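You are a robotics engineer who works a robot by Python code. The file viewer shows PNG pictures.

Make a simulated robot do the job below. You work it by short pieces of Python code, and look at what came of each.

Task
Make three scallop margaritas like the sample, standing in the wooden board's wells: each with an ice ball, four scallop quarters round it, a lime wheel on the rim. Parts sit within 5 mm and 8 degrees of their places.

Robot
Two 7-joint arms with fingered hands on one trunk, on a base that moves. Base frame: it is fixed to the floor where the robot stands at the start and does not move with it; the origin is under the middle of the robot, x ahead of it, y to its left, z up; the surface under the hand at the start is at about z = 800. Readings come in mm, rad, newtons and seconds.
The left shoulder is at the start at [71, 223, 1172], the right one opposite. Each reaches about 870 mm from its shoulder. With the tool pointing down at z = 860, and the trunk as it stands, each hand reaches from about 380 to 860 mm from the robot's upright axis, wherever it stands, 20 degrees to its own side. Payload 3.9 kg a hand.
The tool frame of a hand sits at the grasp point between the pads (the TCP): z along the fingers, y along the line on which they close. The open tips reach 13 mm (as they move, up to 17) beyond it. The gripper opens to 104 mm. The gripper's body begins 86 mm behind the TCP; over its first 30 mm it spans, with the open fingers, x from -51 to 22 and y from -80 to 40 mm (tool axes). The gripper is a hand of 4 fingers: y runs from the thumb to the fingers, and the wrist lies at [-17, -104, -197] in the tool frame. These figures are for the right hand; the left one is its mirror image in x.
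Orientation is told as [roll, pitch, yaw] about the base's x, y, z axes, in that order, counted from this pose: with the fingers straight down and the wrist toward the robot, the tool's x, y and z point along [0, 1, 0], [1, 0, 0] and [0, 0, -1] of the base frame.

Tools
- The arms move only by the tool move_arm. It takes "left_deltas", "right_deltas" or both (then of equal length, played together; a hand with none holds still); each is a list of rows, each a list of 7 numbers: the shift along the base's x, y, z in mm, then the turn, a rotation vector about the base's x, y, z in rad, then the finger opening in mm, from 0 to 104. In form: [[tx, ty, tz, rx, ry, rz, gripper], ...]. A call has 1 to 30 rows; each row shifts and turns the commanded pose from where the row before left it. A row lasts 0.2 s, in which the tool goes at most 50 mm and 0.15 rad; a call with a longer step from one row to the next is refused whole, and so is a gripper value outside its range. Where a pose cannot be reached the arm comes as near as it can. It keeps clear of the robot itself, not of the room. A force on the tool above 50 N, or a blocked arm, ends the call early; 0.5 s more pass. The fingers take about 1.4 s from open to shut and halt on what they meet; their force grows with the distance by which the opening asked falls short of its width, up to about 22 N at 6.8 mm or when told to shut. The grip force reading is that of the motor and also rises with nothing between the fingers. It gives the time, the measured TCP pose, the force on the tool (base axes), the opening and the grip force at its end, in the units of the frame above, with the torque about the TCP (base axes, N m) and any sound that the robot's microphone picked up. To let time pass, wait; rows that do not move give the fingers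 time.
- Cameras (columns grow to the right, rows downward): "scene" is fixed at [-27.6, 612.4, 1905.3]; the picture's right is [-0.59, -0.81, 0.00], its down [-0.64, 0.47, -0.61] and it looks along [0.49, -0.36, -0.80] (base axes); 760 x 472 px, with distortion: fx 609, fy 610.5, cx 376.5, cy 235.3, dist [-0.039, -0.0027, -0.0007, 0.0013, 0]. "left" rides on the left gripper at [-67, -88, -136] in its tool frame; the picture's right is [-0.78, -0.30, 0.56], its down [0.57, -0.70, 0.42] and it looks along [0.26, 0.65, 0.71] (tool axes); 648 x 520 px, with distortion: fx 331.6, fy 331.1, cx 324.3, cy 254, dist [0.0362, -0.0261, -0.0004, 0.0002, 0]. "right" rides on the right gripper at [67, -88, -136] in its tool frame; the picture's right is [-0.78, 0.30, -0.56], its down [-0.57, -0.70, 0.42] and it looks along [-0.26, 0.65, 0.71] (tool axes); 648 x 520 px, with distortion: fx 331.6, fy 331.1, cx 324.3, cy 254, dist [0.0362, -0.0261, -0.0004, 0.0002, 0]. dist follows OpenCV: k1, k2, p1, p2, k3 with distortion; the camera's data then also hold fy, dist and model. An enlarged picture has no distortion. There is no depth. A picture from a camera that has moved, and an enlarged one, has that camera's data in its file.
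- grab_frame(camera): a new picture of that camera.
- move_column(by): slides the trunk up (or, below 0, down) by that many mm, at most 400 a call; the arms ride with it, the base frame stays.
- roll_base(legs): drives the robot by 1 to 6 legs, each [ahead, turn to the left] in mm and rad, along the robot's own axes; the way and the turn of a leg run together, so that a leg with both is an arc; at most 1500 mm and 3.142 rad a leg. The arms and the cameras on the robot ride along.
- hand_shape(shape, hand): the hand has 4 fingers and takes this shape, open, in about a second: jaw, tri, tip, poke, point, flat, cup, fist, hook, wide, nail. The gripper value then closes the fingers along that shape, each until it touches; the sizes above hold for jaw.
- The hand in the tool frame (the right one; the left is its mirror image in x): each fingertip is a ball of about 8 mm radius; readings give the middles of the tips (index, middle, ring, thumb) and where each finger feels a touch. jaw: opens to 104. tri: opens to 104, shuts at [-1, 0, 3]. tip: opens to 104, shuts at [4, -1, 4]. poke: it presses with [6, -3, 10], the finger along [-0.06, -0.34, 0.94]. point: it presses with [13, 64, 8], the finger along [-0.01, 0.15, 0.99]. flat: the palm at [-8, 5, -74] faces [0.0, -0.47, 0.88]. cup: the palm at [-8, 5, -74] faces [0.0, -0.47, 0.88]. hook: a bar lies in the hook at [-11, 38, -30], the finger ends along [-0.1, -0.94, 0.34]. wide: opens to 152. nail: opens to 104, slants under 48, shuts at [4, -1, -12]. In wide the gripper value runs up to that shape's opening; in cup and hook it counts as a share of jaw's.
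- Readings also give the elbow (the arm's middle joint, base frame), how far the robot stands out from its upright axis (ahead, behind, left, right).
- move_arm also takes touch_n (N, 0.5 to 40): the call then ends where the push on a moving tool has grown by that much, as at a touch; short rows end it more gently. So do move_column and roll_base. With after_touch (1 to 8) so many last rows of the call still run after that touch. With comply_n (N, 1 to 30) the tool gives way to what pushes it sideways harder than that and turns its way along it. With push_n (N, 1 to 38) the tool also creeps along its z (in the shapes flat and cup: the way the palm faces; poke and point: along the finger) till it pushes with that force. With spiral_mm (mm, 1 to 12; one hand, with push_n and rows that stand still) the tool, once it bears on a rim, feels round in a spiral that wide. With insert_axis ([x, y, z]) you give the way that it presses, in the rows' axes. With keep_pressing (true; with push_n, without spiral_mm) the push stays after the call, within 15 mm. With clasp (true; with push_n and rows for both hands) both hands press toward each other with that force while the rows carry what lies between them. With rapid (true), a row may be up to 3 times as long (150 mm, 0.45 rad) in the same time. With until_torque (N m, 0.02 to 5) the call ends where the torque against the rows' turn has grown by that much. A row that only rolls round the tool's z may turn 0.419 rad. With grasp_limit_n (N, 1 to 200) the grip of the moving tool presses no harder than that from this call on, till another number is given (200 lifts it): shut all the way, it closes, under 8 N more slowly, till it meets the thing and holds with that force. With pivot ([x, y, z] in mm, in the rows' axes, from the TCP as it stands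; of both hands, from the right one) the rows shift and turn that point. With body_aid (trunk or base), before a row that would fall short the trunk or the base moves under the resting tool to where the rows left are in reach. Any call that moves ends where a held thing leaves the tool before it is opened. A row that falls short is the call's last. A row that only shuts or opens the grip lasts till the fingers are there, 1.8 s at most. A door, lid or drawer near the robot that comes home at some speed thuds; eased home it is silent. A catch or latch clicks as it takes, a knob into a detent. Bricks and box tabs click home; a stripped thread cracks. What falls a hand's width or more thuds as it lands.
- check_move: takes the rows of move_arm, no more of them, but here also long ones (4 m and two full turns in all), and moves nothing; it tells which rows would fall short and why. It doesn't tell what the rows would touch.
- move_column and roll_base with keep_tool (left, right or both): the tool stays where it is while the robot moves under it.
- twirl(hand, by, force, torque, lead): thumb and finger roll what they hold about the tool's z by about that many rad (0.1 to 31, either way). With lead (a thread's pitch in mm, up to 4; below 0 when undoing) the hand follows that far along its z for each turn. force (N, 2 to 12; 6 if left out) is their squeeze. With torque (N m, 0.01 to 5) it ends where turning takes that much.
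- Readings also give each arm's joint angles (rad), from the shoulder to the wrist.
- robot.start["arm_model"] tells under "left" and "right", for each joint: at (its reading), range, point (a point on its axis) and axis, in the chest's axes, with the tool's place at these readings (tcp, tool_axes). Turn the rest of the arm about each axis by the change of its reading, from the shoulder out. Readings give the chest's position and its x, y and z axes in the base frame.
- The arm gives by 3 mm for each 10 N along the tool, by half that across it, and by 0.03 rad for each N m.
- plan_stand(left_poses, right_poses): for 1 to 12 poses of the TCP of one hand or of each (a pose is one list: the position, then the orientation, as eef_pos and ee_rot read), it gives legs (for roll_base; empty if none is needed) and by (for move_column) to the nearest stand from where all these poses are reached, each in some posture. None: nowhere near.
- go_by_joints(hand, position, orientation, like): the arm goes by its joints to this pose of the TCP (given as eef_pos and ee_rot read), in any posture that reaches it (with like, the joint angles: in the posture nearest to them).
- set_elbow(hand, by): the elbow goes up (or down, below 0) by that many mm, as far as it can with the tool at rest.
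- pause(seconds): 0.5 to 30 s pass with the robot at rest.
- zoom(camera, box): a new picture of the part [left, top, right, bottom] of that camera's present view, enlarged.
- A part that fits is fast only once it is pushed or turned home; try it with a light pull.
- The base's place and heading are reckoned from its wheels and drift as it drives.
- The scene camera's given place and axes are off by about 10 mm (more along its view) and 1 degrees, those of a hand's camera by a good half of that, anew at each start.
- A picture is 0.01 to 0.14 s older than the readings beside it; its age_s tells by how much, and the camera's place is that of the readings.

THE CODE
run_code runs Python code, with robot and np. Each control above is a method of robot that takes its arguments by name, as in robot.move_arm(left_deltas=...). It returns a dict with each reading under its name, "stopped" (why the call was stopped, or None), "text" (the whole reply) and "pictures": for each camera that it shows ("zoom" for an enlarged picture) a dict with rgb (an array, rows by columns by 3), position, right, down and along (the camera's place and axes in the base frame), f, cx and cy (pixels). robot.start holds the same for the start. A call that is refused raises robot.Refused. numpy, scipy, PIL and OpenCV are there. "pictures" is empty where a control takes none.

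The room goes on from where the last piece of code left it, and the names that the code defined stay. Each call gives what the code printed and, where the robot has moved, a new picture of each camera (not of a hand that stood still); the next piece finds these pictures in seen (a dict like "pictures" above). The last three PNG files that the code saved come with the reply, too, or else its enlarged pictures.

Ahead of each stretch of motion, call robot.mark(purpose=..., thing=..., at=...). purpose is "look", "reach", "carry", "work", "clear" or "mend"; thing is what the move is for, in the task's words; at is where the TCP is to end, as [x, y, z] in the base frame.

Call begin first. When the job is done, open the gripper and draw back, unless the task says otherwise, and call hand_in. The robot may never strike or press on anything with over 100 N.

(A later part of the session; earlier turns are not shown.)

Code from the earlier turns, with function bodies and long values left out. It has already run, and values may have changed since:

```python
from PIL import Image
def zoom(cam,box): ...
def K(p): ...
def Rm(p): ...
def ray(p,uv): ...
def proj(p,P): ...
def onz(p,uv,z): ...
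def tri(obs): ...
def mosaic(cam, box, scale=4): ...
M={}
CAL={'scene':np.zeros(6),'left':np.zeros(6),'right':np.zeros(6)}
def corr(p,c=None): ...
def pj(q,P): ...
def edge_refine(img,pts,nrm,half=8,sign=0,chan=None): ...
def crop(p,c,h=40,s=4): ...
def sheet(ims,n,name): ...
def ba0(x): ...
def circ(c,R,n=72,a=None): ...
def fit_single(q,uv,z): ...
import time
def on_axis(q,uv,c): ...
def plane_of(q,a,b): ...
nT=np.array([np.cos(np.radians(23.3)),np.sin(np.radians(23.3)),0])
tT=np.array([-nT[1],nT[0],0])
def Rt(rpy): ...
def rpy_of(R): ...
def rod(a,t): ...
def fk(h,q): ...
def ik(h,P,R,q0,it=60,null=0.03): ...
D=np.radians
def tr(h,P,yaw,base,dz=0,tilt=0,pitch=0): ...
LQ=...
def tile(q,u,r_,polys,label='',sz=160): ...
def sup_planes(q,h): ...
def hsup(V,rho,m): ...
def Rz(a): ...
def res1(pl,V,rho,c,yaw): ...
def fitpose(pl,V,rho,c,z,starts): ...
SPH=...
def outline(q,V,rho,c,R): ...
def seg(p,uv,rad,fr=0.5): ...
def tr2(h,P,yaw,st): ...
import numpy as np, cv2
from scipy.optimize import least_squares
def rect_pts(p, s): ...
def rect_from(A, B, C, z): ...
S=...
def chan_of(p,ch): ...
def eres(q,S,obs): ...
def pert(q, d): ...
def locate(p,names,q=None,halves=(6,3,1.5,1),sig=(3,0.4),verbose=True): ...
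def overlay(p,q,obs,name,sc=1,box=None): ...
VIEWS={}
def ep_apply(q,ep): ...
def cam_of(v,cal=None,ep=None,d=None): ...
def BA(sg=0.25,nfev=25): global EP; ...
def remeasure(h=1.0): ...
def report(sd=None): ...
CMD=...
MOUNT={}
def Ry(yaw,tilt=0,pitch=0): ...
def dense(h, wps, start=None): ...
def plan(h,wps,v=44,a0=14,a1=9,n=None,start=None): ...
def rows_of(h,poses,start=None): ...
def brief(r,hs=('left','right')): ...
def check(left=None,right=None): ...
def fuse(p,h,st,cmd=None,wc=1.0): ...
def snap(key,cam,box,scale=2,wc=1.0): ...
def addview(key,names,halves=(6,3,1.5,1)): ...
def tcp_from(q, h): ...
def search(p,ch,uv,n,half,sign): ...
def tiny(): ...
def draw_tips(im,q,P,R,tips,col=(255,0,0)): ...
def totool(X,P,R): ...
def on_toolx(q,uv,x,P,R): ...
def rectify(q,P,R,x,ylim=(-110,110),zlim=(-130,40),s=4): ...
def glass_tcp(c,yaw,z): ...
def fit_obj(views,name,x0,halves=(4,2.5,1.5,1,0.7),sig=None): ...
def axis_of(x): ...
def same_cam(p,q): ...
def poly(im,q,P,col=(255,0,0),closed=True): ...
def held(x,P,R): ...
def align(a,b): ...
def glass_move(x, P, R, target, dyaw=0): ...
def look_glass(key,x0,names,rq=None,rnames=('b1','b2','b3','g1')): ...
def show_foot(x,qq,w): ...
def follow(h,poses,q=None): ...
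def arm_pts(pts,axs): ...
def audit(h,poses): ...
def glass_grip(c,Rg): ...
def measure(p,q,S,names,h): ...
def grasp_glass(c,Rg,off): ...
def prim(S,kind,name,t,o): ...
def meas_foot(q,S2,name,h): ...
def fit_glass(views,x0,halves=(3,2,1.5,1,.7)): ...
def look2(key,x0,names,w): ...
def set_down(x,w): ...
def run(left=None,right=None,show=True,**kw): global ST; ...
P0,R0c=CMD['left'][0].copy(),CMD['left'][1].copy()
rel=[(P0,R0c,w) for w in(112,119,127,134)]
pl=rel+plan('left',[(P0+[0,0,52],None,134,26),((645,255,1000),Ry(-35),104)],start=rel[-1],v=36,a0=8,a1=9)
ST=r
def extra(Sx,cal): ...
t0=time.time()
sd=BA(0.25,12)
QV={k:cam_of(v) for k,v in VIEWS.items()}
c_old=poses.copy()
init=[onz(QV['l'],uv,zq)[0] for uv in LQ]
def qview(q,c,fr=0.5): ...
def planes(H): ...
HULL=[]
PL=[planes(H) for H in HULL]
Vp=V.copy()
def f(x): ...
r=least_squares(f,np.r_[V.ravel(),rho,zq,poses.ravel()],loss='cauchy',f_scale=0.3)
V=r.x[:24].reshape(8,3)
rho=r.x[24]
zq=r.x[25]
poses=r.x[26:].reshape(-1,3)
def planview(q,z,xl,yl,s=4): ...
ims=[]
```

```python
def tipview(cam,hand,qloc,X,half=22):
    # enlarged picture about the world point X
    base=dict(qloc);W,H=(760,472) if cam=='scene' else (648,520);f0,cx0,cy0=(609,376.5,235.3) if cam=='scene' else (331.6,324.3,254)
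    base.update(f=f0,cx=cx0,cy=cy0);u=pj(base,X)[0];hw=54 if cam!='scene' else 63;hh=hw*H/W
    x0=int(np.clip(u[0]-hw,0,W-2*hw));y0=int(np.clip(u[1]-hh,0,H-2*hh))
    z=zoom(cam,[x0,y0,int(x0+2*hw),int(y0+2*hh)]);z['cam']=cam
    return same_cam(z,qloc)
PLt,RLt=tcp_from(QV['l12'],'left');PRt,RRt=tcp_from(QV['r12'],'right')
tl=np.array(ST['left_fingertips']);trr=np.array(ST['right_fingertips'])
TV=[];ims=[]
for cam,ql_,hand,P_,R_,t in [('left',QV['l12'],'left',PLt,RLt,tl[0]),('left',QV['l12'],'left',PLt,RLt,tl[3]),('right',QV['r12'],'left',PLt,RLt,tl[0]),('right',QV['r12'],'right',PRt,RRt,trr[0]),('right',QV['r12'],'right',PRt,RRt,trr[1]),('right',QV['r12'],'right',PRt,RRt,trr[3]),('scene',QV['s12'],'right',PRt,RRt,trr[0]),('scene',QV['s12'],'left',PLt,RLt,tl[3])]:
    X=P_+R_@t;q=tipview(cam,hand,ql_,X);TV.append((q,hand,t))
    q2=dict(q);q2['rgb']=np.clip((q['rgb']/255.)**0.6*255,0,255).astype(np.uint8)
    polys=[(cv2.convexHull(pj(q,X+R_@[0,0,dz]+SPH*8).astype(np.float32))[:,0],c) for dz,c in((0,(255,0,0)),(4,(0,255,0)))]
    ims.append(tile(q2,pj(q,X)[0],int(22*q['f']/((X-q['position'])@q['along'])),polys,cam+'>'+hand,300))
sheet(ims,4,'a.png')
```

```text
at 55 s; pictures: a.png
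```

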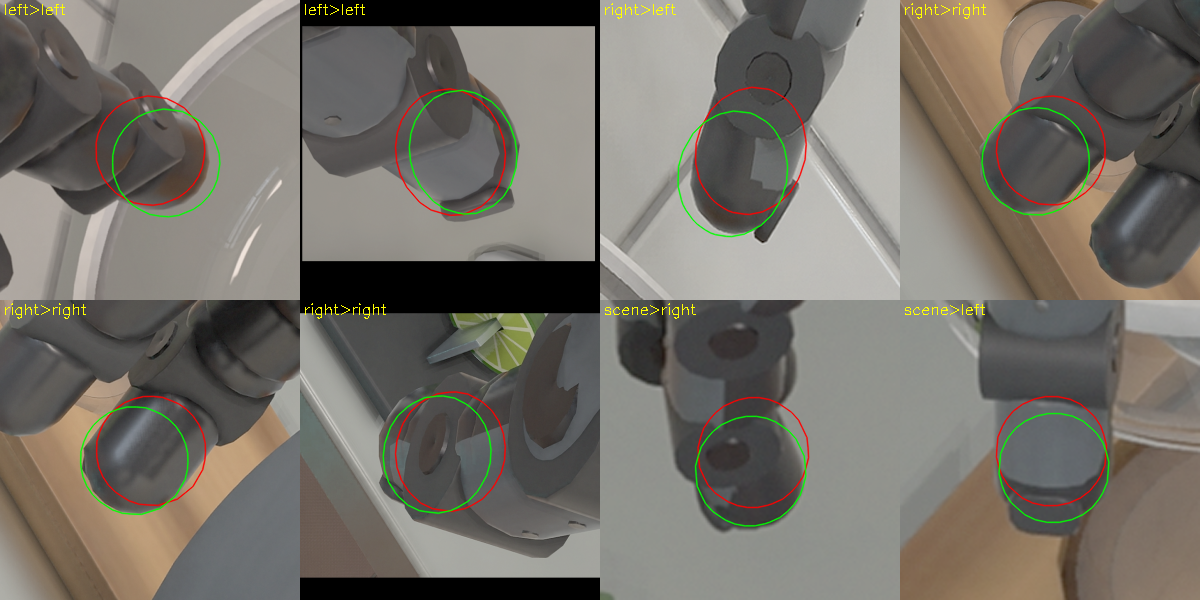

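```python
dz=3.7
for k in S:
    if k in('board','slate','plinth'): S[k][5]+=dz
    elif k[0] in 'gG' or k in('b1','b2','b3'): S[k][2]+=dz
zq+=dz
CAL['scene']=CAL['scene']+np.r_[Rm(M['s'])@[0,0,dz],0,0,0]
for h in('left','right'): CAL[h]=CAL[h]+np.r_[MOUNT[h][1]@[0,0,-dz],0,0,0]
ZT={h:(CAL[h][:3]@MOUNT[h][1])[2] for h in('left','right')}
_extra=extra
def extra(Sx,cal): return np.r_[_extra(Sx,cal),[((cal[h][:3]@MOUNT[h][1])[2]-ZT[h])/0.7 for h in ZT]]
QV={k:cam_of(v) for k,v in VIEWS.items()}
print(CAL,ZT,[np.median(np.abs(eres(QV[k],S,VIEWS[k]['obs']))).round(2) for k in('l12','r12','s12','l9')])
pl=plan('left',[((590,370,975),Ry(-18),60,60),((571,458,875),Ry(4),30)])
Rb=Ry(75,0,-12)
pr=plan('right',[((505,130,945),Ry(68,0,-8),54,60),(S['b1']+[0,-4,50],Rb,54)])
n=max(len(pl),len(pr));pr=[tuple(CMD['right'])]*0+plan('right',[((505,130,945),Ry(68,0,-8),54,60),(S['b1']+[0,-4,50],Rb,54)],n=n+2)
audit('left',pl);audit('right',pr);check(pl,pr)
```

```text
{'scene': array([ 0.36, -0.27,  1.08,  0.51, -0.74,  1.29]), 'left': array([-0.68, -1.43, -1.28,  0.24,  0.23,  0.22]), 'right': array([ 3.54, -4.67, -3.24, -0.03, -0.01,  0.33])} {'left': np.float64(-1.900239458423291), 'right': np.float64(-6.263297839652208)} [np.float64(0.08), np.float64(0.05), np.float64(0.08), np.float64(0.3)]
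ik err 0.0 margin 0.31 wrist-wall 210 wrist zmin 1023 elbow zmin 1064 q [-0.46  0.74  0.42  1.91  0.93 -1.02 -0.13]
ik err 0.0 margin 0.27 wrist-wall 342 wrist zmin 985 elbow zmin 1205 q [ 1.46  0.01 -1.65  1.36 -2.32  0.46 -2.32]
13 rows: every row is in reach
left fingertips at the last pose, as now bent (base frame): [[627.0, 449.0, 871.0], [567.0, 468.0, 919.0], [561.0, 487.0, 925.0], [510.0, 453.0, 875.0]]
right fingertips at the last pose, as now bent (base frame): [[503.0, 261.0, 882.0], [523.0, 256.0, 882.0], [527.0, 197.0, 929.0], [493.0, 186.0, 866.0]]
at 55 s; pictures: scene
```

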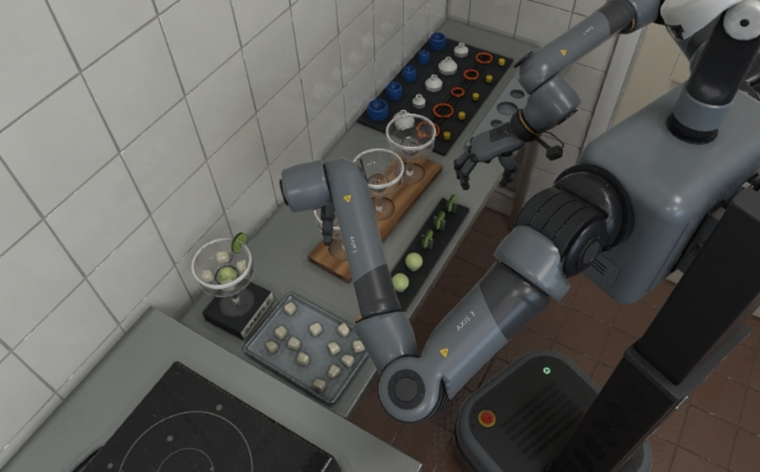

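```python
pl=plan('left',[((565,365,970),Ry(-18),55,60),((562,457,868),Ry(4),30)])
robot.mark(purpose='reach',thing='the first ice ball (left hand: the first scallop quarter)',at=[float(v) for v in S['b1']])
r=run(pl,pr);print(r['left_fingertips'],r['right_fingertips'])
snap('l13','left',[220,0,648,520],3);snap('r13','right',[0,0,500,400],3);snap('s13','scene',[170,200,420,430],4)
Image.fromarray(M['r13']['rgb'][:640,300:1400]).save('a.png')
```

```text
left pos [562.2 457.9 867.2] off [ 0.2  0.9 -0.8] deg [-0.09  0.51 -0.1 ] F [-0.2, 0.5, 0.4] grip 28.6 0.0 elbow [142.8, 318.5, 1061.7]
right pos [502.6 223.1 879.8] off [-1.11  1.09  2.84] deg [ 0.03 -0.01 -0.06] F [0.0, 0.7, 0.7] grip 54.9 0.0 elbow [524.9, -239.4, 1165.5]
[[-9.0, 21.4, 3.5], [11.6, -4.3, -46.2], [30.4, -7.4, -53.7], [-0.7, -23.9, 2.6]] [[10.1, 34.9, 3.7], [-11.2, 35.1, 3.9], [-29.7, -7.2, -54.7], [0.1, -35.5, 1.8]]
at 58 s; pictures: scene, right, left, a.png
```

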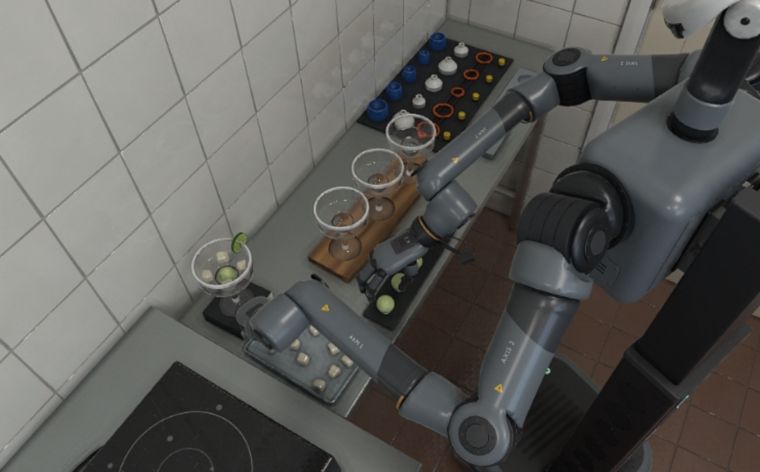

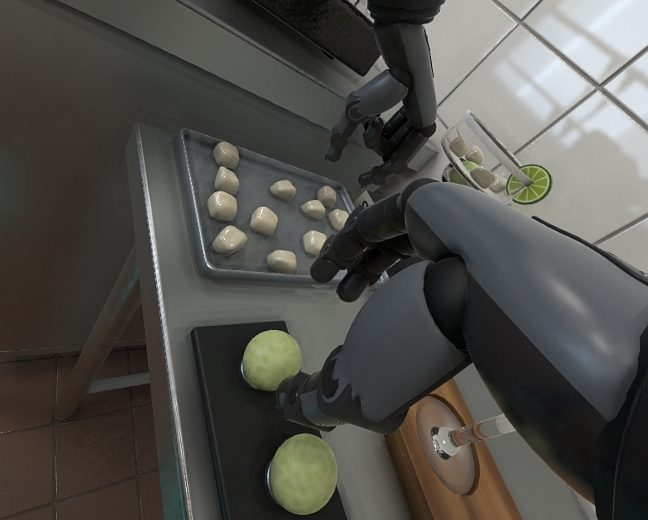

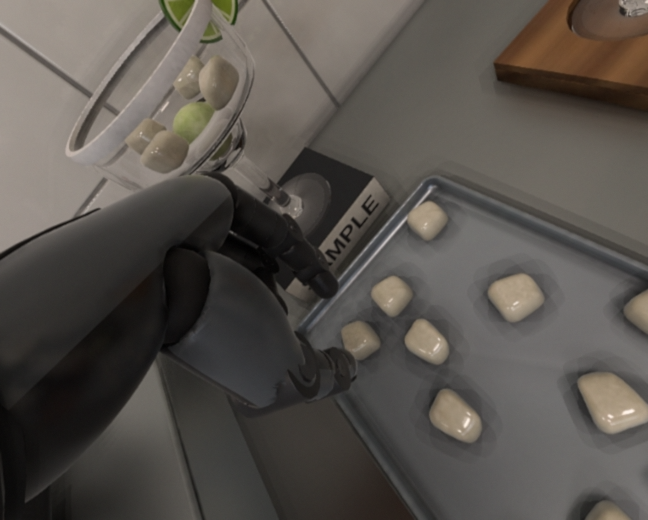

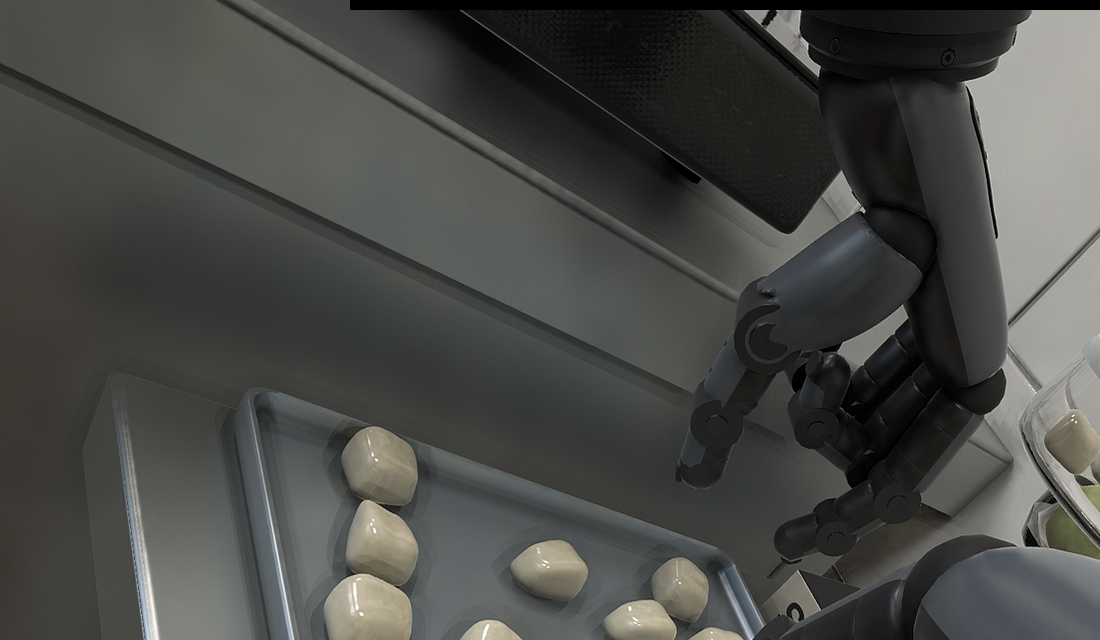

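```python
def locate2(p,names,quarters,sig=(1.2,0.2),halves=(3,1.5,1),q0=None,verbose=True):
    # edges of known things plus outlines of quarters (list of (centre,R))
    q0=corr(p) if q0 is None else q0;d=np.zeros(6);HH=[]
    for c,Rq in quarters:
        v=qview(q0,c)
        if v is None: continue
        o=outline(q0,V,rho,c,Rq);a1=cv2.contourArea(o);a2=cv2.contourArea(v[1].astype(np.float32))
        if abs(a2/a1-1)<0.13 and np.linalg.norm((o.max(0)+o.min(0))/2-(v[1].max(0)+v[1].min(0))/2)<v[3]*.25: HH.append((c,Rq,v[1]))
    def qres(q):
        out=[np.zeros(0)]
        for c,Rq,h in HH:
            m,dd=sup_planes(q,h);out.append(hsup(V,rho,m@Rq)+m@c-dd)
        return np.concatenate(out)
    for h in halves:
        obs=measure(p,pert(q0,d),S,names,h)
        r=least_squares(lambda d:np.r_[eres(pert(q0,d),S,obs)/(h/3),qres(pert(q0,d))/max(.7,h/2),d[:3]/sig[0],d[3:]/sig[1]],d,loss='cauchy');d=r.x
    e=eres(pert(q0,d),S,obs);e2=qres(pert(q0,d))
    if verbose: print('locate',p['cam'],d,'n',len(e),'med %.2f'%np.median(np.abs(e)),'quarters',len(HH),'med %.2f'%np.median(np.abs(e2)))
    return pert(q0,d),obs
TRAY={i:(np.r_[p[:2],zq],Rz(p[2])) for i,p in enumerate(poses)}
ql,ol=locate2(M['l13'],['plinth','g0'],list(TRAY.values()));qr,or_=locate2(M['r13'],['b1','b2','g0'],list(TRAY.values()))
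VIEWS['l13']=dict(p=M['l13'],names=['plinth','g0'],d=np.zeros(6),obs=ol,sp=1.0);VIEWS['r13']=dict(p=M['r13'],names=['b1','b2','g0'],d=np.zeros(6),obs=or_,sp=1.0)
P,R=tcp_from(ql,'left');print('left off',P-CMD['left'][0],'right off',tcp_from(qr,'right')[0]-CMD['right'][0],totool(qr['position'],P,R))
zr=tipview('right','left',qr,P+R@[0,5,-35])
a=rectify(zr,P,R,-11,(-70,-13),(-100,20),7);b=rectify(zr,P,R,-18,(-13,70),(-100,20),7)
zl=tipview('left','left',ql,P+R@[0,10,-15])
Image.fromarray(np.hstack([a,b])).save('a.png')
Image.fromarray(np.clip((zr['rgb']/255.)**0.55*255,0,255).astype(np.uint8)).save('b.png')
```

```text
locate left [ 0.57 -0.4  -0.04 -0.07  0.24 -0.06] n 29 med 0.10 quarters 6 med 0.13
locate right [ 0.74 -0.08  0.12 -0.09  0.08  0.09] n 51 med 0.05 quarters 5 med 0.20
left off [ 0.94  0.08 -0.45] right off [-0.34  0.83  1.93] [-316.18 -176.55 -130.91]
at 58 s; pictures: a.png, b.png
```

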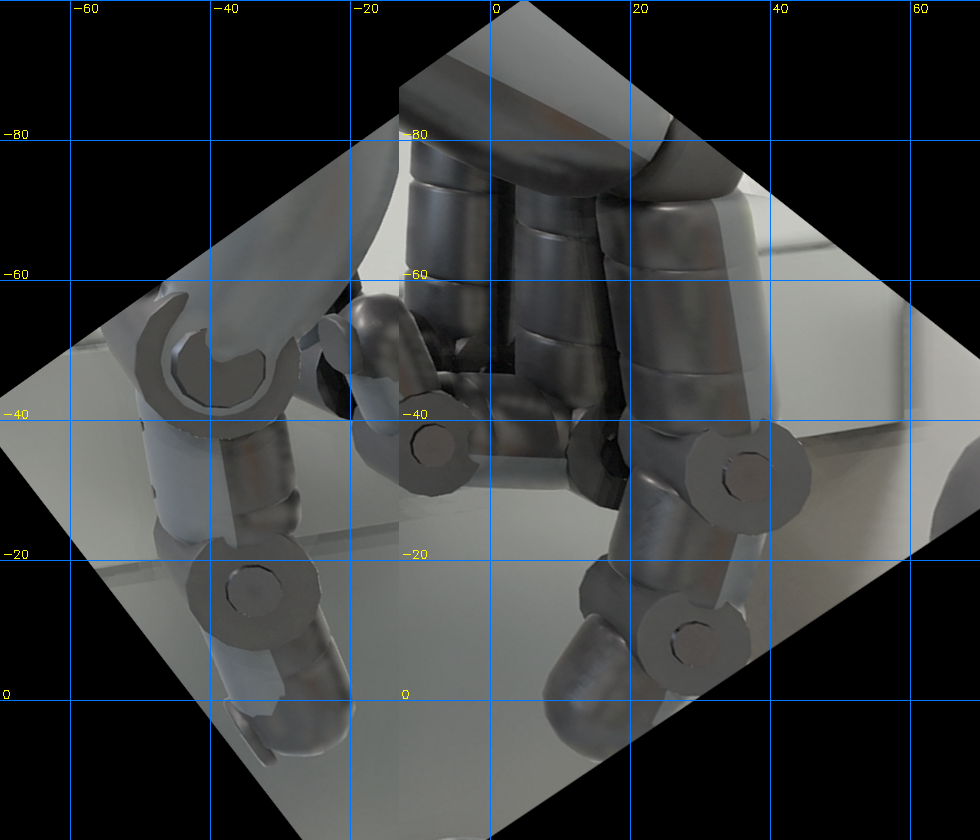

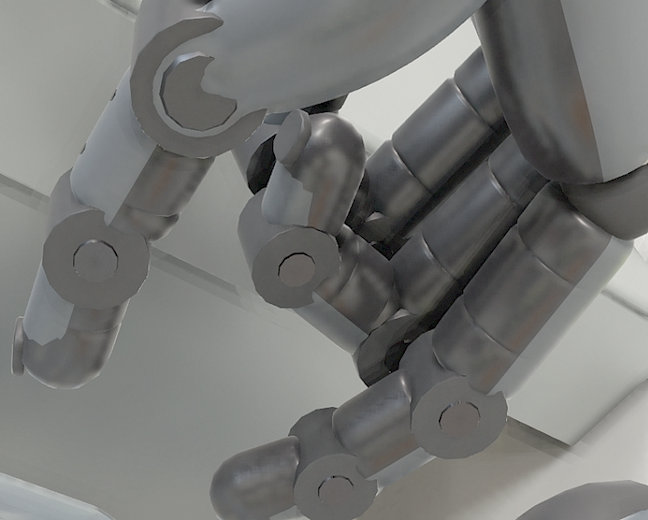

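```python
def sideview(q,c,xl=(-85,85),zl=(-90,35),s=5,az=None):
    d=c-q['position'];d[2]=0;d/=np.linalg.norm(d);u=np.array([d[1],-d[0],0]) if az is None else np.array([np.cos(D(az)),np.sin(D(az)),0])
    xx,zz=np.meshgrid(np.arange(*xl,1/s),np.arange(zl[1],zl[0],-1/s))
    W=c+xx.reshape(-1,1)*u+zz.reshape(-1,1)*[0,0,1.];uv=pj(q,W).reshape(*xx.shape,2).astype(np.float32)
    im=cv2.remap(q['rgb'],uv[...,0],uv[...,1],cv2.INTER_LINEAR)
    for x in range(int(np.ceil(xl[0]/10))*10,xl[1],10):
        X=int((x-xl[0])*s);cv2.line(im,(X,0),(X,8),(0,120,255),1);im[::6,X]=(0,120,255);cv2.putText(im,str(x),(X+2,18),0,.35,(255,255,0))
    for z in range(int(np.ceil(zl[0]/10))*10+10,zl[1],10):
        Y=int((zl[1]-z)*s);im[Y,::6]=(0,120,255);cv2.putText(im,str(z),(2,Y-2),0,.35,(255,255,0))
    print('elev',np.degrees(np.arctan2(q['position'][2]-c[2],np.linalg.norm((c-q['position'])[:2]))))
    return im
snap('l13b','left',[40,0,300,230],4);snap('r13b','right',[425,95,565,220],6)
qlb=same_cam(M['l13b'],ql);qrb=same_cam(M['r13b'],qr)
sheet([sideview(qrb,S['g0'].copy(),zl=(-60,35)),sideview(qlb,S['g0'].copy())],2,'a.png')
```

```text
elev 3.1552079265089175
elev 7.600871289654448
at 58 s; pictures: a.png
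```

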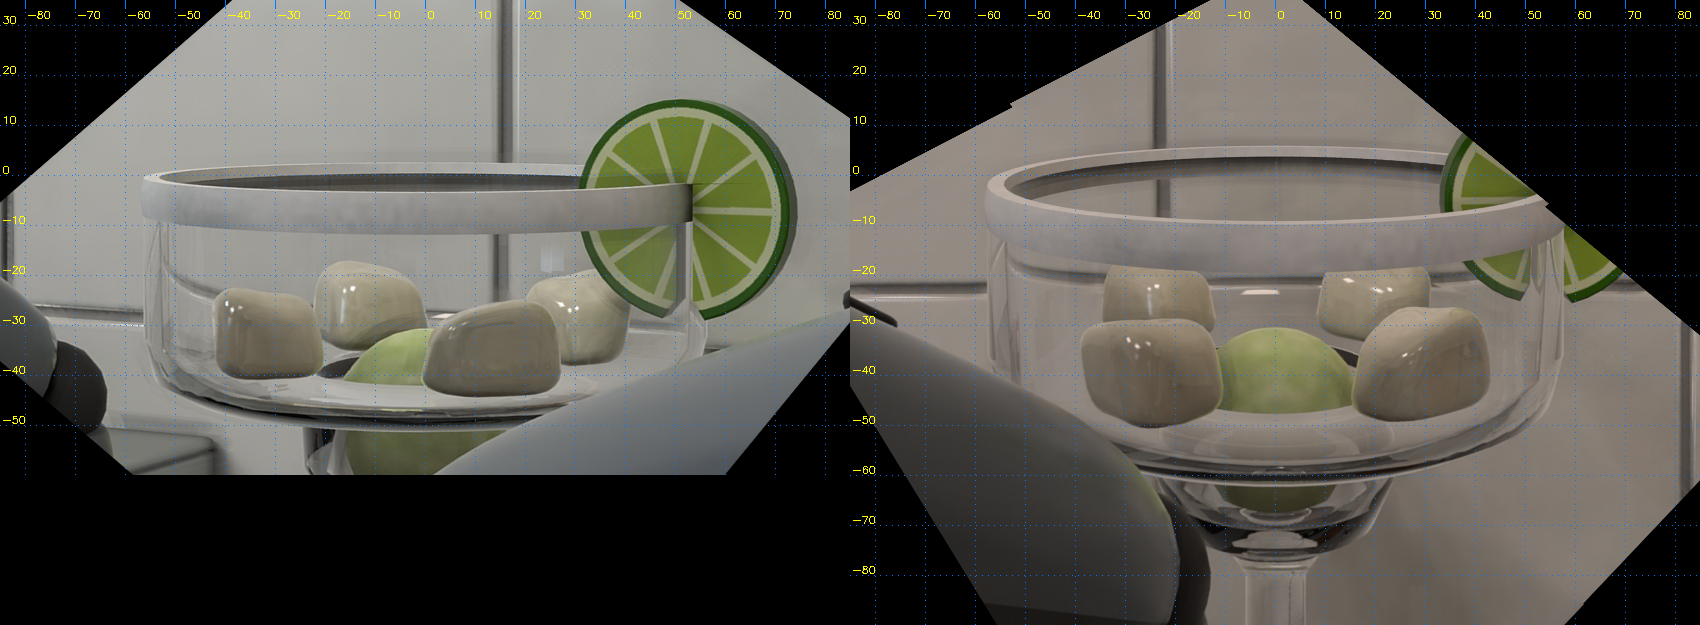

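```python
def cyl(c,ax,r,hl,n=14):
    ax=np.array(ax,float);ax/=np.linalg.norm(ax);u=np.cross(ax,[0.1,0.9,0.3]);u/=np.linalg.norm(u);v=np.cross(ax,u);a=np.linspace(0,6.283,n,endpoint=False)
    return np.concatenate([np.array(c)+ax*d+r*(np.cos(a)[:,None]*u+np.sin(a)[:,None]*v) for d in(-hl,0,hl)])
def hand_model(w,hand='left'):
    # spheres (x,y,z,r); joint housings as surface points with r=0
    k=w-28.6;out=[]
    def cap(a,b,r1,r2=None):
        a=np.array(a,float);b=np.array(b,float);n=int(np.linalg.norm(b-a)/4)+2
        out.append(np.c_[np.linspace(a,b,n),np.linspace(r1,r1 if r2 is None else r2,n)])
    def pts(P): out.append(np.c_[P,np.zeros(len(P))])
    it=(-9-.06*k,21.8+.5*k,3.5);idp=(-10,28.5+.45*k,-8.5);ip=(-11,36+.33*k,-32.5)
    tt=(-.7,-23.3-.5*k,2.6);td=(-.5,-34-.33*k,-16);tm=(0,-39-.1*k,-47)
    cap(it,idp,8);cap(idp,ip,8.3);cap(ip,(-13,30,-78),9.3);cap(tt,td,8,8.5);cap(td,tm,9.3);cap(tm,(0,-25,-92),12,17)
    pts(cyl(idp,(1,0,0),8,8.7));pts(cyl(ip,(1,0,0),8.7,9.5));pts(cyl(td,(1,0,0),9.5,10.3));pts(cyl(tm,(1,0,0),11.5,12))
    for x,pp,dp,tp,mc in[(11,(31.5,-29),(2,-30.5),(-4.3,-46),(30,-78)),(31,(27,-35),(-1,-37.5),(-7.4,-53),(27,-80)),(44,(18,-46),(-4,-48),(-9,-62),(18,-84))]:
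        cap((x,*mc),(x,*pp),9.3);cap((x,*pp),(x,*dp),8.5);cap((x,*dp),(x,*tp),8);pts(cyl((x,*pp),(1,0,0),8.7,9));pts(cyl((x,*dp),(1,0,0),8,8.7))
    for x in(-5,15,33): cap((x,22,-84),(x*.6+7,-55,-125),17)
    cap((17,-55,-130),(17,-104,-197),36,44);cap((-67,-88,-136),(-62,-98,-150),22);cap((-62,-98,-150),(-10,-85,-165),8)
    H=np.concatenate(out)
    if hand=='right': H[:,0]*=-1
    return H
PC=np.array([-4.7,-0.7,3.05]);PU=np.array([-7.8,39,0.9]);PU/=np.linalg.norm(PU)
def pinch_R(udir,tilt,pitch,hand='left'):
    # udir: heading (deg) from thumb to index; tilt>0 leans the hand to its index side; pitch>0 leans it toward the index finger
    u=PU*([-1,1,1] if hand=='right' else 1);z=np.array([0,0,1.])-u*u[2];z/=np.linalg.norm(z);F=np.c_[np.cross(u,z),u,z]
    return Ry(udir,tilt if hand=='left' else -tilt,pitch)@F.T
def bowl_clear(W,r,c):
    rho_=np.hypot(W[:,0]-c[0],W[:,1]-c[1]);z=W[:,2]-c[2]
    wall=np.hypot(np.maximum(np.abs(rho_-54.4)-1.65,0),np.maximum(np.maximum(z,-44-z),0))
    wall=np.where((z<0)&(z>-44)&(np.abs(rho_-54.4)<1.65),-1.0,wall)
    out=np.where((z<0)&(z>-44)&(rho_>54.4),-(rho_-52.75),wall)
    return np.minimum(out,np.where(rho_<54.4,z+39,1e3))-r
def clear_at(tilt,pitch,rr,hz,w=26.5,drop=0):
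    H=hand_model(w);R=pinch_R(-5,tilt,pitch);Pp=np.array([0,rr,-39+hz+drop]);W=(H[:,:3]-PC)@R.T+Pp
    far=np.hypot(W[:,0],W[:,1])>75
    d=bowl_clear(W,H[:,3],np.zeros(3));return d.min(),H[np.argmin(d)]
for tilt in(-15,-10,0,10,20,25,30,35,40):
    row=[]
    for drop in(0,3,6,9,12):
        b=max((clear_at(tilt,p,33,12,drop=drop)[0],p) for p in range(-10,13,2));row.append('%5.1f(p%d)'%b)
    print(tilt,row)
```

```text
-15 ['-50.4(p-4)', '-40.3(p-8)', '-38.6(p-10)', '-12.6(p-8)', '-10.5(p0)']
-10 ['-36.6(p-10)', '-35.2(p-10)', '-11.4(p-6)', '-10.6(p0)', ' -7.4(p6)']
0 ['-10.3(p-8)', ' -8.5(p0)', ' -7.3(p4)', ' -3.0(p10)', ' -1.8(p10)']
10 [' -5.9(p2)', ' -4.6(p6)', ' -2.5(p10)', ' -1.0(p10)', ' -1.0(p12)']
20 [' -2.3(p8)', ' -1.0(p10)', ' -1.0(p12)', '  0.2(p8)', '  0.6(p8)']
25 [' -1.0(p8)', ' -0.0(p10)', '  0.6(p10)', '  0.7(p10)', '  1.3(p8)']
30 ['  0.5(p8)', '  0.7(p10)', '  1.3(p10)', '  1.3(p10)', '  1.8(p8)']
35 ['  1.4(p8)', '  1.4(p10)', '  1.8(p10)', '  1.8(p10)', '  2.4(p8)']
40 ['  1.8(p8)', '  2.3(p8)', '  2.3(p10)', '  2.4(p8)', '  3.0(p8)']
at 58 s; pictures: none, as the robot has not moved
```

```python
CH=np.array([173.5,-99.5,1252.5])
def reach(h,P,R,R_from=None,dz=0,steps=6):
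    q=np.array([0.3,0.9,-0.4,1.9,1.0,-1.2,0.]) if h=='left' else np.array([1.5,0.4,-1.7,1.7,-2.2,0.8,-1.9])
    for Rk in R_from: q,e,mg,pts=ik(h,np.array(P)-CH-[0,0,dz],Rk,q,it=12)
    q,e,mg,pts=ik(h,np.array(P)-CH-[0,0,dz],R,q,it=40)
    return (-int(e) if e>2 else round(float(mg),2)),q
def rtest(h,c,udir,tilt,pitch=8,dz=0):
    u0=-30 if h=='left' else 40
    R=pinch_R(udir,tilt,pitch,h);return reach(h,c,R,[pinch_R(u0+(udir-u0)*s,tilt*s,pitch,h) for s in np.linspace(0,1,6)],dz)
for g in('G1','G2','G3'):
    for az in(71,-19,161,-109):
        c=S[g]+[33*np.cos(D(az)),33*np.sin(D(az)),-27];u=(az-95+180)%360-180
        L=[rtest('left',c,uu,32)[0] for uu in ([u] if abs(u)<120 and u<60 else [u,u-360])];u2=(az+85+180)%360-180
        Rr=[rtest('right',c,uu,32)[0] for uu in ([u2] if u2>-60 else [u2,u2+360])]
        print(g,az,'left',u,L,'right',u2,Rr)
for i,p in enumerate(poses):
    u=round(np.degrees(p[2]));u=(u+180)%360-180;c=np.r_[p[:2],zq+3];u2=(u+180+90)%360-90
    print(i,'left',u,rtest('left',c,u,32)[0],rtest('left',c,u-360,32)[0] if u>90 else '','flip',[(uu,rtest('left',c,uu,32)[0]) for uu in(u-180,u+180) if -200<uu<120],'right',u2,rtest('right',c,u2,32)[0],'flip',rtest('right',c,(u+90)%360-90,32)[0])
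```

```text
G1 71 left -24 [0.35] right 156 [-1199]
G1 -19 left -114 [0.61] right 66 [0.11]
G1 161 left 66 [0.2, -355] right -114 [-536, -720]
G1 -109 left 156 [-8, 0.02] right -24 [-366]
G2 71 left -24 [0.49] right 156 [-438]
G2 -19 left -114 [0.6] right 66 [0.51]
G2 161 left 66 [0.09, -334] right -114 [-398, -672]
G2 -109 left 156 [-42, 0.09] right -24 [-136]
G3 71 left -24 [0.41] right 156 [-965]
G3 -19 left -114 [0.79] right 66 [0.55]
G3 161 left 66 [-57, -369] right -114 [-266, -441]
G3 -109 left 156 [-109, -21] right -24 [0.29]
0 left -79 0.74  flip [(101, 0.07)] right 101 -355 flip -1006
1 left -78 0.7  flip [(102, 0.08)] right 102 -607 flip -937
2 left 6 0.7  flip [(-174, -206)] right 186 -592 flip -876
3 left -155 -13  flip [(25, 0.67)] right 25 -706 flip -585
4 left -151 0.03  flip [(29, 0.63)] right 29 -733 flip -747
5 left -91 0.59  flip [(89, 0.19)] right 89 -323 flip -842
6 left -179 -18  flip [(1, 0.41)] right 1 -605 flip -385
7 left -5 0.39  flip [(-185, -69)] right 175 -413 flip -655
8 left -117 0.48  flip [(63, 0.28)] right 63 -458 flip -675
9 left 20 0.41  flip [(-160, 0.08)] right 200 -372 flip -760
10 left 106 0.19 -291 flip [(-74, 0.41)] right -74 -715 flip -450
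11 left 26 0.49  flip [(-154, -14)] right 206 -515 flip -755
at 58 s; pictures: none, as the robot has not moved
```

```python
z1=zoom('scene',[345,215,465,305])
zb=tipview('left','left',ql,P+R@[10,15,-25])
sheet([np.clip((z1['rgb']/255.)**0.6*255,0,255).astype(np.uint8),np.clip((zb['rgb']/255.)**0.6*255,0,255).astype(np.uint8)],2,'a.png')
def hand_model(w,hand='left',housings=True):
    k=w-28.6;out=[]
    def cap(a,b,r1,r2=None):
        a=np.array(a,float);b=np.array(b,float);n=int(np.linalg.norm(b-a)/4)+2
        out.append(np.c_[np.linspace(a,b,n),np.linspace(r1,r1 if r2 is None else r2,n)])
    def pts(P):
        if housings: out.append(np.c_[P,np.zeros(len(P))])
    it=(-9-.06*k,21.8+.5*k,3.5);idp=(-10,28.5+.45*k,-8.5);ip=(-11,36+.33*k,-32.5)
    tt=(-.7,-23.3-.5*k,2.6);td=(-.5,-34-.33*k,-16);tm=(0,-39-.1*k,-47)
    cap(it,idp,8);cap(idp,ip,8.3);cap(ip,(-13,30,-78),9.3);cap(tt,td,8,8.5);cap(td,tm,9.3);cap(tm,(0,-25,-92),12,17)
    pts(cyl(idp,(1,0,0),8,8.7));pts(cyl(ip,(1,0,0),8.7,9.5));pts(cyl(td,(1,0,0),9.5,10.3));pts(cyl(tm,(1,0,0),11.5,12))
    for x,pp,dp,tp,mc in[(11,(31.5,-29),(2,-30.5),(-4.3,-46),(30,-78)),(32,(28,-35),(-1,-37.5),(-7.4,-53),(27,-80))]:
        cap((x,*mc),(x,*pp),9.3);cap((x,*pp),(x,*dp),8.5);cap((x,*dp),(x,*tp),8);pts(cyl((x,*pp),(1,0,0),8.7,9.5));pts(cyl((x,*dp),(1,0,0),8,8.7))
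    for x in(-8,13,34): cap((x,22,-84),(x*.6+7,-55,-125),17)
    cap((17,-55,-130),(17,-104,-197),36,44);cap((-67,-88,-136),(-62,-98,-150),22);cap((-62,-98,-150),(-10,-85,-165),8)
    H=np.concatenate(out)
    if hand=='right': H[:,0]*=-1
    return H
def clear_at(tilt,pitch,rr,hz,udir,w=26.5,drop=0,hs=True):
    H=hand_model(w,housings=hs);R=pinch_R(udir,tilt,pitch);Pp=np.array([0,rr,-39+hz+drop]);W=(H[:,:3]-PC)@R.T+Pp
    d=bowl_clear(W,H[:,3],np.zeros(3));return d.min(),H[np.argmin(d)]
for hs in(True,False):
  for ud,sg in((0,1),(180,-1)):
    for tilt in(10,20,25,30,35):
        row=[]
        for drop in(0,3,6,9,12):
            b=max((clear_at(sg*tilt,p,33,12,ud+du,drop=drop,hs=hs)[0],p,du) for p in range(0,13,4) for du in(-8,-4,0));row.append('%5.1f(p%d,%d)'%b)
        H=hand_model(26.5);W=(H[:,:3]-PC)@pinch_R(0,sg*tilt,8).T
        k=(H[:,0]>5)&(H[:,2]<-19);print(hs,ud,sg*tilt,row,'knuckles over tips %.0f'%(W[k,2]-H[k,3]).min())
```

```text
True 0 10 [' -4.3(p0,0)', ' -3.1(p4,0)', ' -2.6(p8,0)', ' -1.0(p12,-8)', ' -1.0(p12,-4)'] knuckles over tips 23
True 0 20 [' -1.0(p4,0)', ' -1.0(p8,-4)', ' -1.0(p12,-8)', '  0.7(p12,-8)', '  1.0(p8,-8)'] knuckles over tips 25
True 0 25 [' -1.0(p8,-4)', ' -0.1(p12,-8)', '  0.2(p12,-8)', '  1.4(p12,-8)', '  1.4(p12,-8)'] knuckles over tips 26
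True 0 30 ['  0.9(p4,0)', '  0.9(p8,-4)', '  1.2(p12,-8)', '  2.0(p12,-8)', '  2.0(p12,-8)'] knuckles over tips 26
True 0 35 ['  1.7(p4,0)', '  1.9(p8,-4)', '  2.1(p12,-8)', '  2.4(p12,-8)', '  2.4(p12,-8)'] knuckles over tips 26
True 180 -10 [' -3.8(p0,-8)', ' -3.8(p0,-8)', ' -3.5(p8,0)', ' -2.2(p8,0)', ' -2.2(p4,0)'] knuckles over tips 14
True 180 -20 [' -1.9(p4,-4)', ' -1.0(p8,0)', ' -1.0(p8,0)', ' -1.0(p8,0)', ' -1.0(p8,0)'] knuckles over tips 8
True 180 -25 [' -1.7(p0,-4)', ' -1.0(p8,0)', ' -1.0(p8,0)', '  0.2(p4,0)', '  0.2(p4,0)'] knuckles over tips 3
True 180 -30 [' -1.0(p4,0)', ' -1.0(p8,0)', '  0.1(p4,0)', '  0.7(p4,0)', '  0.7(p4,0)'] knuckles over tips -2
True 180 -35 [' -0.3(p0,-4)', '  0.7(p0,-4)', '  1.2(p4,0)', '  1.2(p4,0)', '  1.6(p0,0)'] knuckles over tips -7
False 0 10 [' -0.3(p0,0)', '  0.1(p0,0)', '  0.1(p0,0)', '  0.5(p8,-8)', '  1.7(p8,-8)'] knuckles over tips 23
False 0 20 ['  2.1(p0,0)', '  2.1(p0,0)', '  2.1(p0,0)', '  2.1(p0,0)', '  3.1(p8,-8)'] knuckles over tips 25
False 0 25 ['  2.9(p0,0)', '  2.9(p0,0)', '  2.9(p0,0)', '  3.0(p4,0)', '  3.6(p8,-8)'] knuckles over tips 26
False 0 30 ['  3.7(p0,0)', '  3.7(p0,0)', '  3.8(p4,0)', '  3.8(p4,0)', '  4.1(p8,-4)'] knuckles over tips 26
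False 0 35 ['  3.8(p0,0)', '  4.3(p0,0)', '  4.3(p0,0)', '  4.5(p8,-4)', '  4.7(p8,-4)'] knuckles over tips 26
False 180 -10 [' -1.3(p0,-4)', ' -1.2(p0,-4)', ' -1.1(p0,-4)', ' -0.9(p4,-4)', '  0.4(p4,0)'] knuckles over tips 14
False 180 -20 ['  1.2(p0,-4)', '  1.2(p0,-4)', '  1.2(p0,-4)', '  1.2(p0,-4)', '  2.2(p4,0)'] knuckles over tips 8
False 180 -25 ['  2.2(p0,-4)', '  2.2(p0,-4)', '  2.2(p0,-4)', '  2.2(p0,-4)', '  3.0(p4,0)'] knuckles over tips 3
False 180 -30 ['  3.2(p0,-4)', '  3.2(p0,-4)', '  3.2(p0,-4)', '  3.2(p0,-4)', '  3.8(p4,0)'] knuckles over tips -2
False 180 -35 ['  0.6(p0,0)', '  2.2(p0,0)', '  2.7(p0,-4)', '  4.0(p0,-4)', '  4.5(p4,0)'] knuckles over tips -7
at 58 s; pictures: a.png
```

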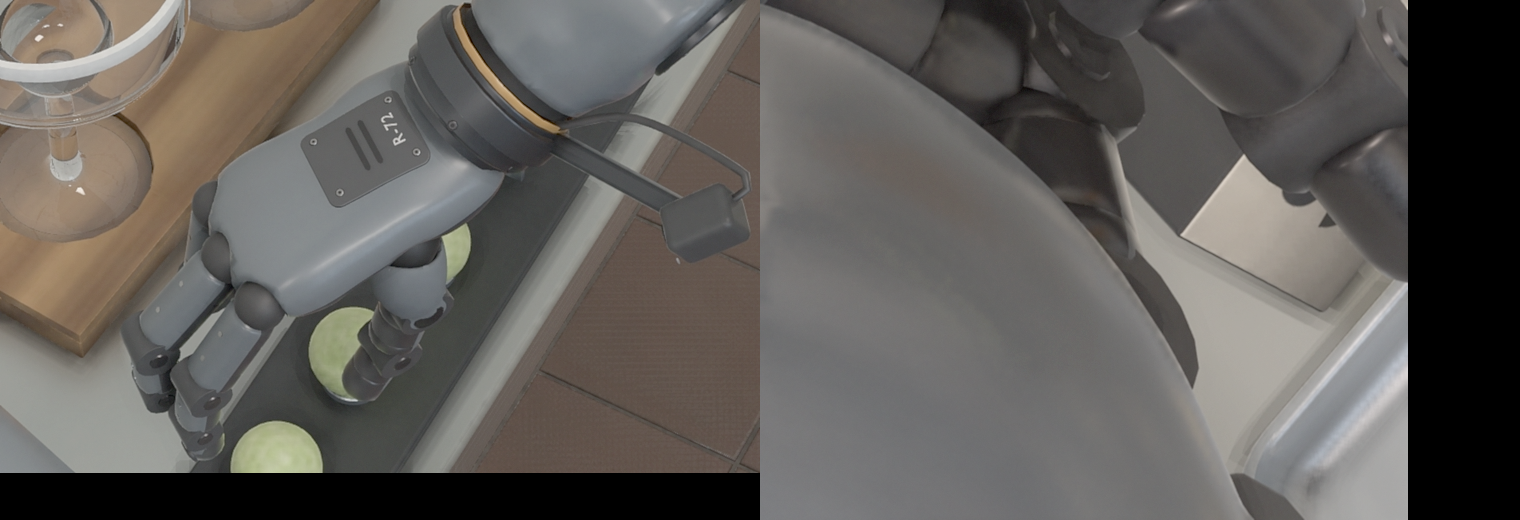

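```python
QV['l13']=ql;QV['r13']=qr
n1,d1=plane_of(QV['s'],(0,912),(755,1358)); n2,d2=plane_of(QV['l'],(22,1125),(600,1755))
for nn in (500,750):
    X=np.linalg.solve(np.array([n1,n2,nT]),[d1,d2,nn]); print('counter edge',X,X@tT)
ZR=813.
ims=[]
for k in('l','r13','l13'):
    im,tf=planview(QV[k],ZR,(395,665),(275,420),3.6)
    for x in range(400,665,20): im[int((665-x)*3.6),::5]=(0,120,255);cv2.putText(im,str(x),(2,int((665-x)*3.6)-2),0,.35,(255,255,0))
    for y in range(280,420,20): im[::5,int((420-y)*3.6)]=(0,120,255);cv2.putText(im,str(y),(int((420-y)*3.6)+2,12),0,.35,(255,255,0))
    ims.append(im);print(k,QV[k]['position'])
sheet(ims,3,'a.png')
```

```text
counter edge [348.21 455.55 900.75] 280.6618522902251
counter edge [579.51 550.52 900.74] 276.4013083306723
l [ 344.6   358.21 1242.71]
r13 [ 408.79  130.39 1000.92]
l13 [ 480.96  384.24 1006.95]
at 58 s; pictures: a.png
```

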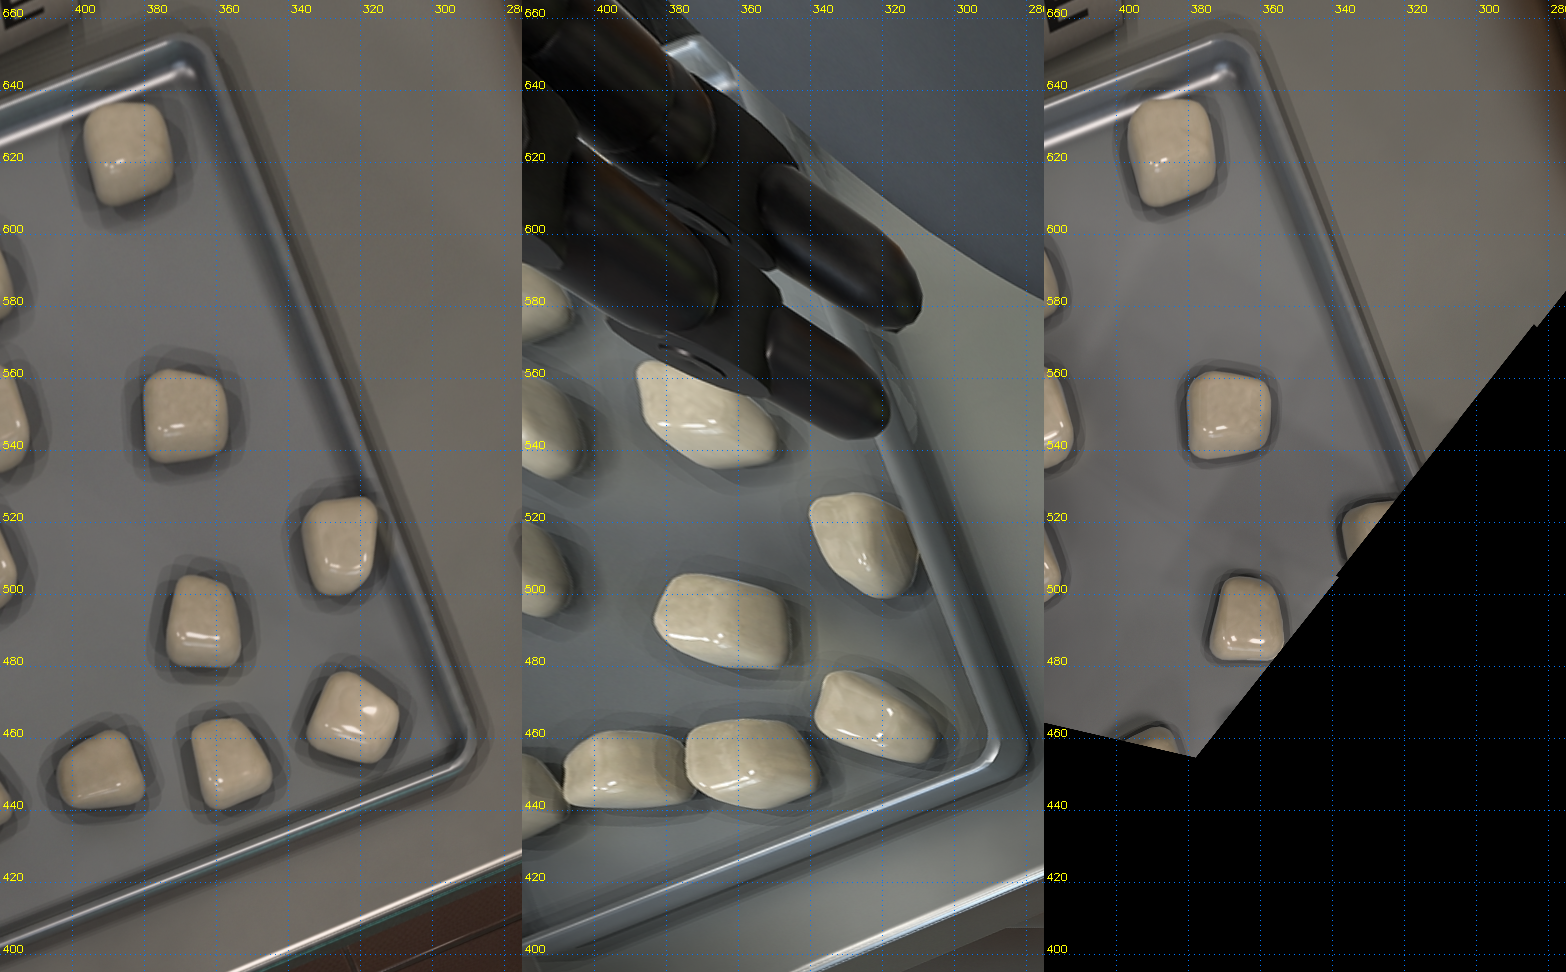

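```python
BT=np.array([-0.5,0.7,7.8])   # ball centre in the right tool frame
def ball_pick(b,Rb,off):
    g=S[b]-Rb@BT-off
    robot.mark(purpose='reach',thing='ice ball',at=[float(v) for v in g])
    d=g-CMD['right'][0]
    pl=plan('right',[(g+[0,0,min(20,-d[2]*.6)],Rb,52,10),(g,Rb,48)],v=22,a0=10,a1=6)+[(g,Rb,w) for w in(43,39,35,28,20,20)]
    r=run(right=pl,grasp_limit_n=6);print(r['right_touch'],r['right_fingertips']);return g,r
def ball_carry(g,G,Rn):
    Pn=S[G]+[0,0,22]-Rn@BT
    robot.mark(purpose='carry',thing='ice ball',at=[float(v) for v in Pn-[0,0,56]])
    d=(Pn-g)*[1,1,0]
    pr=plan('right',[(g+[0,0,60],None,20,30),(np.r_[(g+d*0.42)[:2],1005],Rn,20,45),(Pn+[0,0,22],Rn,20,18),(Pn,Rn,20)],v=40,a0=8,a1=6)
    audit('right',pr);r=run(right=pr);print(r['right_touch']);return r
def ball_look(key,G,names):
    snap('r'+key,'right',[0,60,480,520],2);snap('s'+key,'scene',[290,100,450,260],4)
    q,ob=locate2(M['r'+key],names,[],halves=(4,2,1));VIEWS['r'+key]=dict(p=M['r'+key],names=names,d=np.zeros(6),obs=ob,sp=1.0)
    P,R=tcp_from(q,'right');b=fit_obj([q,corr(M['s'+key])],'bh',P+R@BT,sig=[3,3,3]);print('ball in tool',totool(b,P,R),'ball-glass',b-S[G],'off',P-CMD['right'][0]);tiny()
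    return b,P,R
Rb=Ry(75,0,-3)
g,r=ball_pick('b1',Rb,np.array([-0.3,0.8,1.9]))
if r['right_grip_width']>28:
    r=ball_carry(g,'G1',Ry(62,0,-3));b,P,R=ball_look('14','G1',['G1','board','g0','plinth'])
```

```text
right pos [503.2 224.8 832.5] off [-0.05  0.53 -0.31] deg [ 0.06 -0.13  0.17] F [-0.7, -1.1, 0.2] grip 32.3 6.1 elbow [507.5, -206.9, 1150.9]
[[6.4, 18.1, 4.5], [-7.8, 17.8, 3.9], None, [0.3, -15.9, 3.8]] [[9.8, 23.8, 3.7], [-11.0, 23.1, 3.0], [-30.1, -6.9, -62.0], [0.5, -23.2, 2.7]]
ik err 6.8 margin 0.02 wrist-wall 198 wrist zmin 974 elbow zmin 1161 q [ 1.57  0.07 -1.47  0.95 -1.6   0.68 -2.98]
right pos [676.  205.2 986.6] off [-2.    1.1   0.29] deg [-0.1  -0.01  0.11] F [-0.7, 0.4, 0.1] grip 31.2 6.2 elbow [536.5, -226.9, 1224.3]
[[7.0, 18.6, 4.6], [-8.1, 18.3, 4.1], None, [0.6, -15.8, 3.1]]
locate right [ 1.63 -0.29  0.02 -0.05  0.03  0.02] n 162 med 0.06 quarters 0 med nan
fit bh [679.22 207.69 980.04] [(22, np.float64(0.04)), (28, np.float64(0.19))]
ball in tool [-0.15  2.85  6.41] ball-glass [ 0.26  2.84 23.48] off [-0.39  0.85 -0.01]
at 65 s; pictures: scene, right, t.png
```

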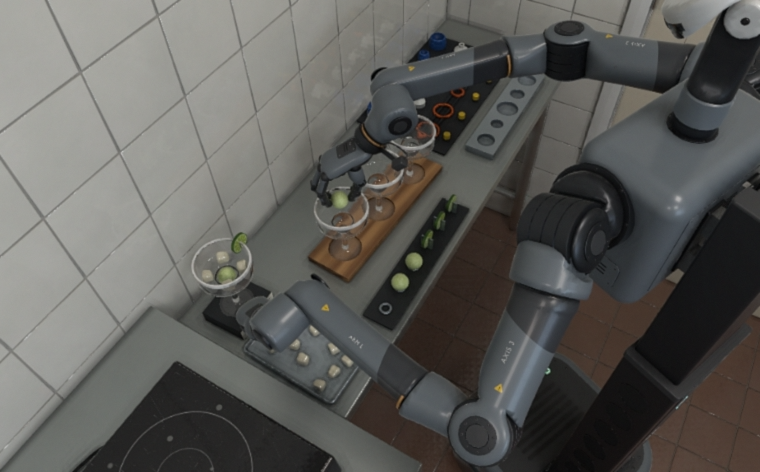

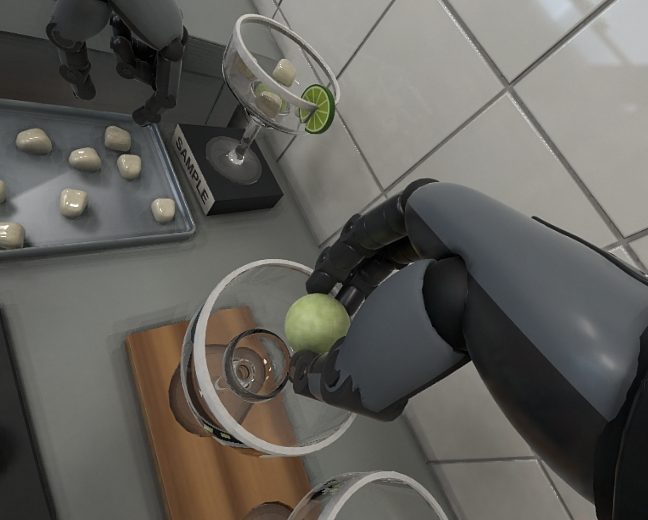

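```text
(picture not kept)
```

```python
print(ST['right_joint angles'])
snap('r14b','right',[205,0,355,150],6);QV['r14']=locate2(M['r14'],['G1','board','g0','plinth'],list(TRAY.values()),halves=(2,1))[0]
def ball_drop(b,P,G,k=0.8):
    d=np.r_[(S[G]-b)[:2]*k,S[G][2]-39+9.2+4-P[2]];g=CMD['right'][0]+d;Rn=CMD['right'][1]
    pr=plan('right',[(g+[0,0,30],Rn,20,8),(g+[0,0,6],Rn,20)],v=20,a0=10,a1=6)
    run(right=pr,show=False)
    r=run(right=[(g+[0,0,3],Rn,20),(g,Rn,20)],touch_n=2);return g
g=ball_drop(b,P,'G1')
Rn=CMD['right'][1];g=CMD['right'][0].copy()
robot.mark(purpose='clear',thing='ice ball',at=[float(v) for v in g+[0,0,55]])
r=run(right=[(g,Rn,w) for w in(34,39,39)]);print(r['right_touch'],r['text'][-200:])
snap('r15','right',[160,190,400,480],3);Image.fromarray(M['r15']['rgb']).save('a.png')
```

```text
[1.466, 0.049, -1.309, 0.951, -1.791, 0.773, -3.014]
locate right [ 1.59 -0.32  0.11 -0.05  0.06  0.04] n 165 med 0.09 quarters 6 med 0.20
right pos [676.9 202.8 933.6] off [-0.89  0.97  2.83] deg [-0.17 -0.04  0.1 ] F [-0.4, -0.7, -1.6] grip 30.8 6.1 elbow [531.8, -219.0, 1225.5]
right pos [677.  202.6 933.8] off [-0.79  0.77  3.03] deg [-0.05 -0.04 -0.01] F [-1.3, 0.0, -0.2] grip 39.1 0.1 elbow [531.8, -219.0, 1225.5]
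Traceback (most recent call last):
  File "code53", line 12, in <module>
    r=run(right=[(g,Rn,w) for w in(34,39,39)]);print(r['right_touch'],r['text'][-200:])
                                                     ~^^^^^^^^^^^^^^^
KeyError: 'right_touch'
at 68 s; pictures: scene, right, 341_zoom.png, 342_zoom.png, 343_zoom.png
```

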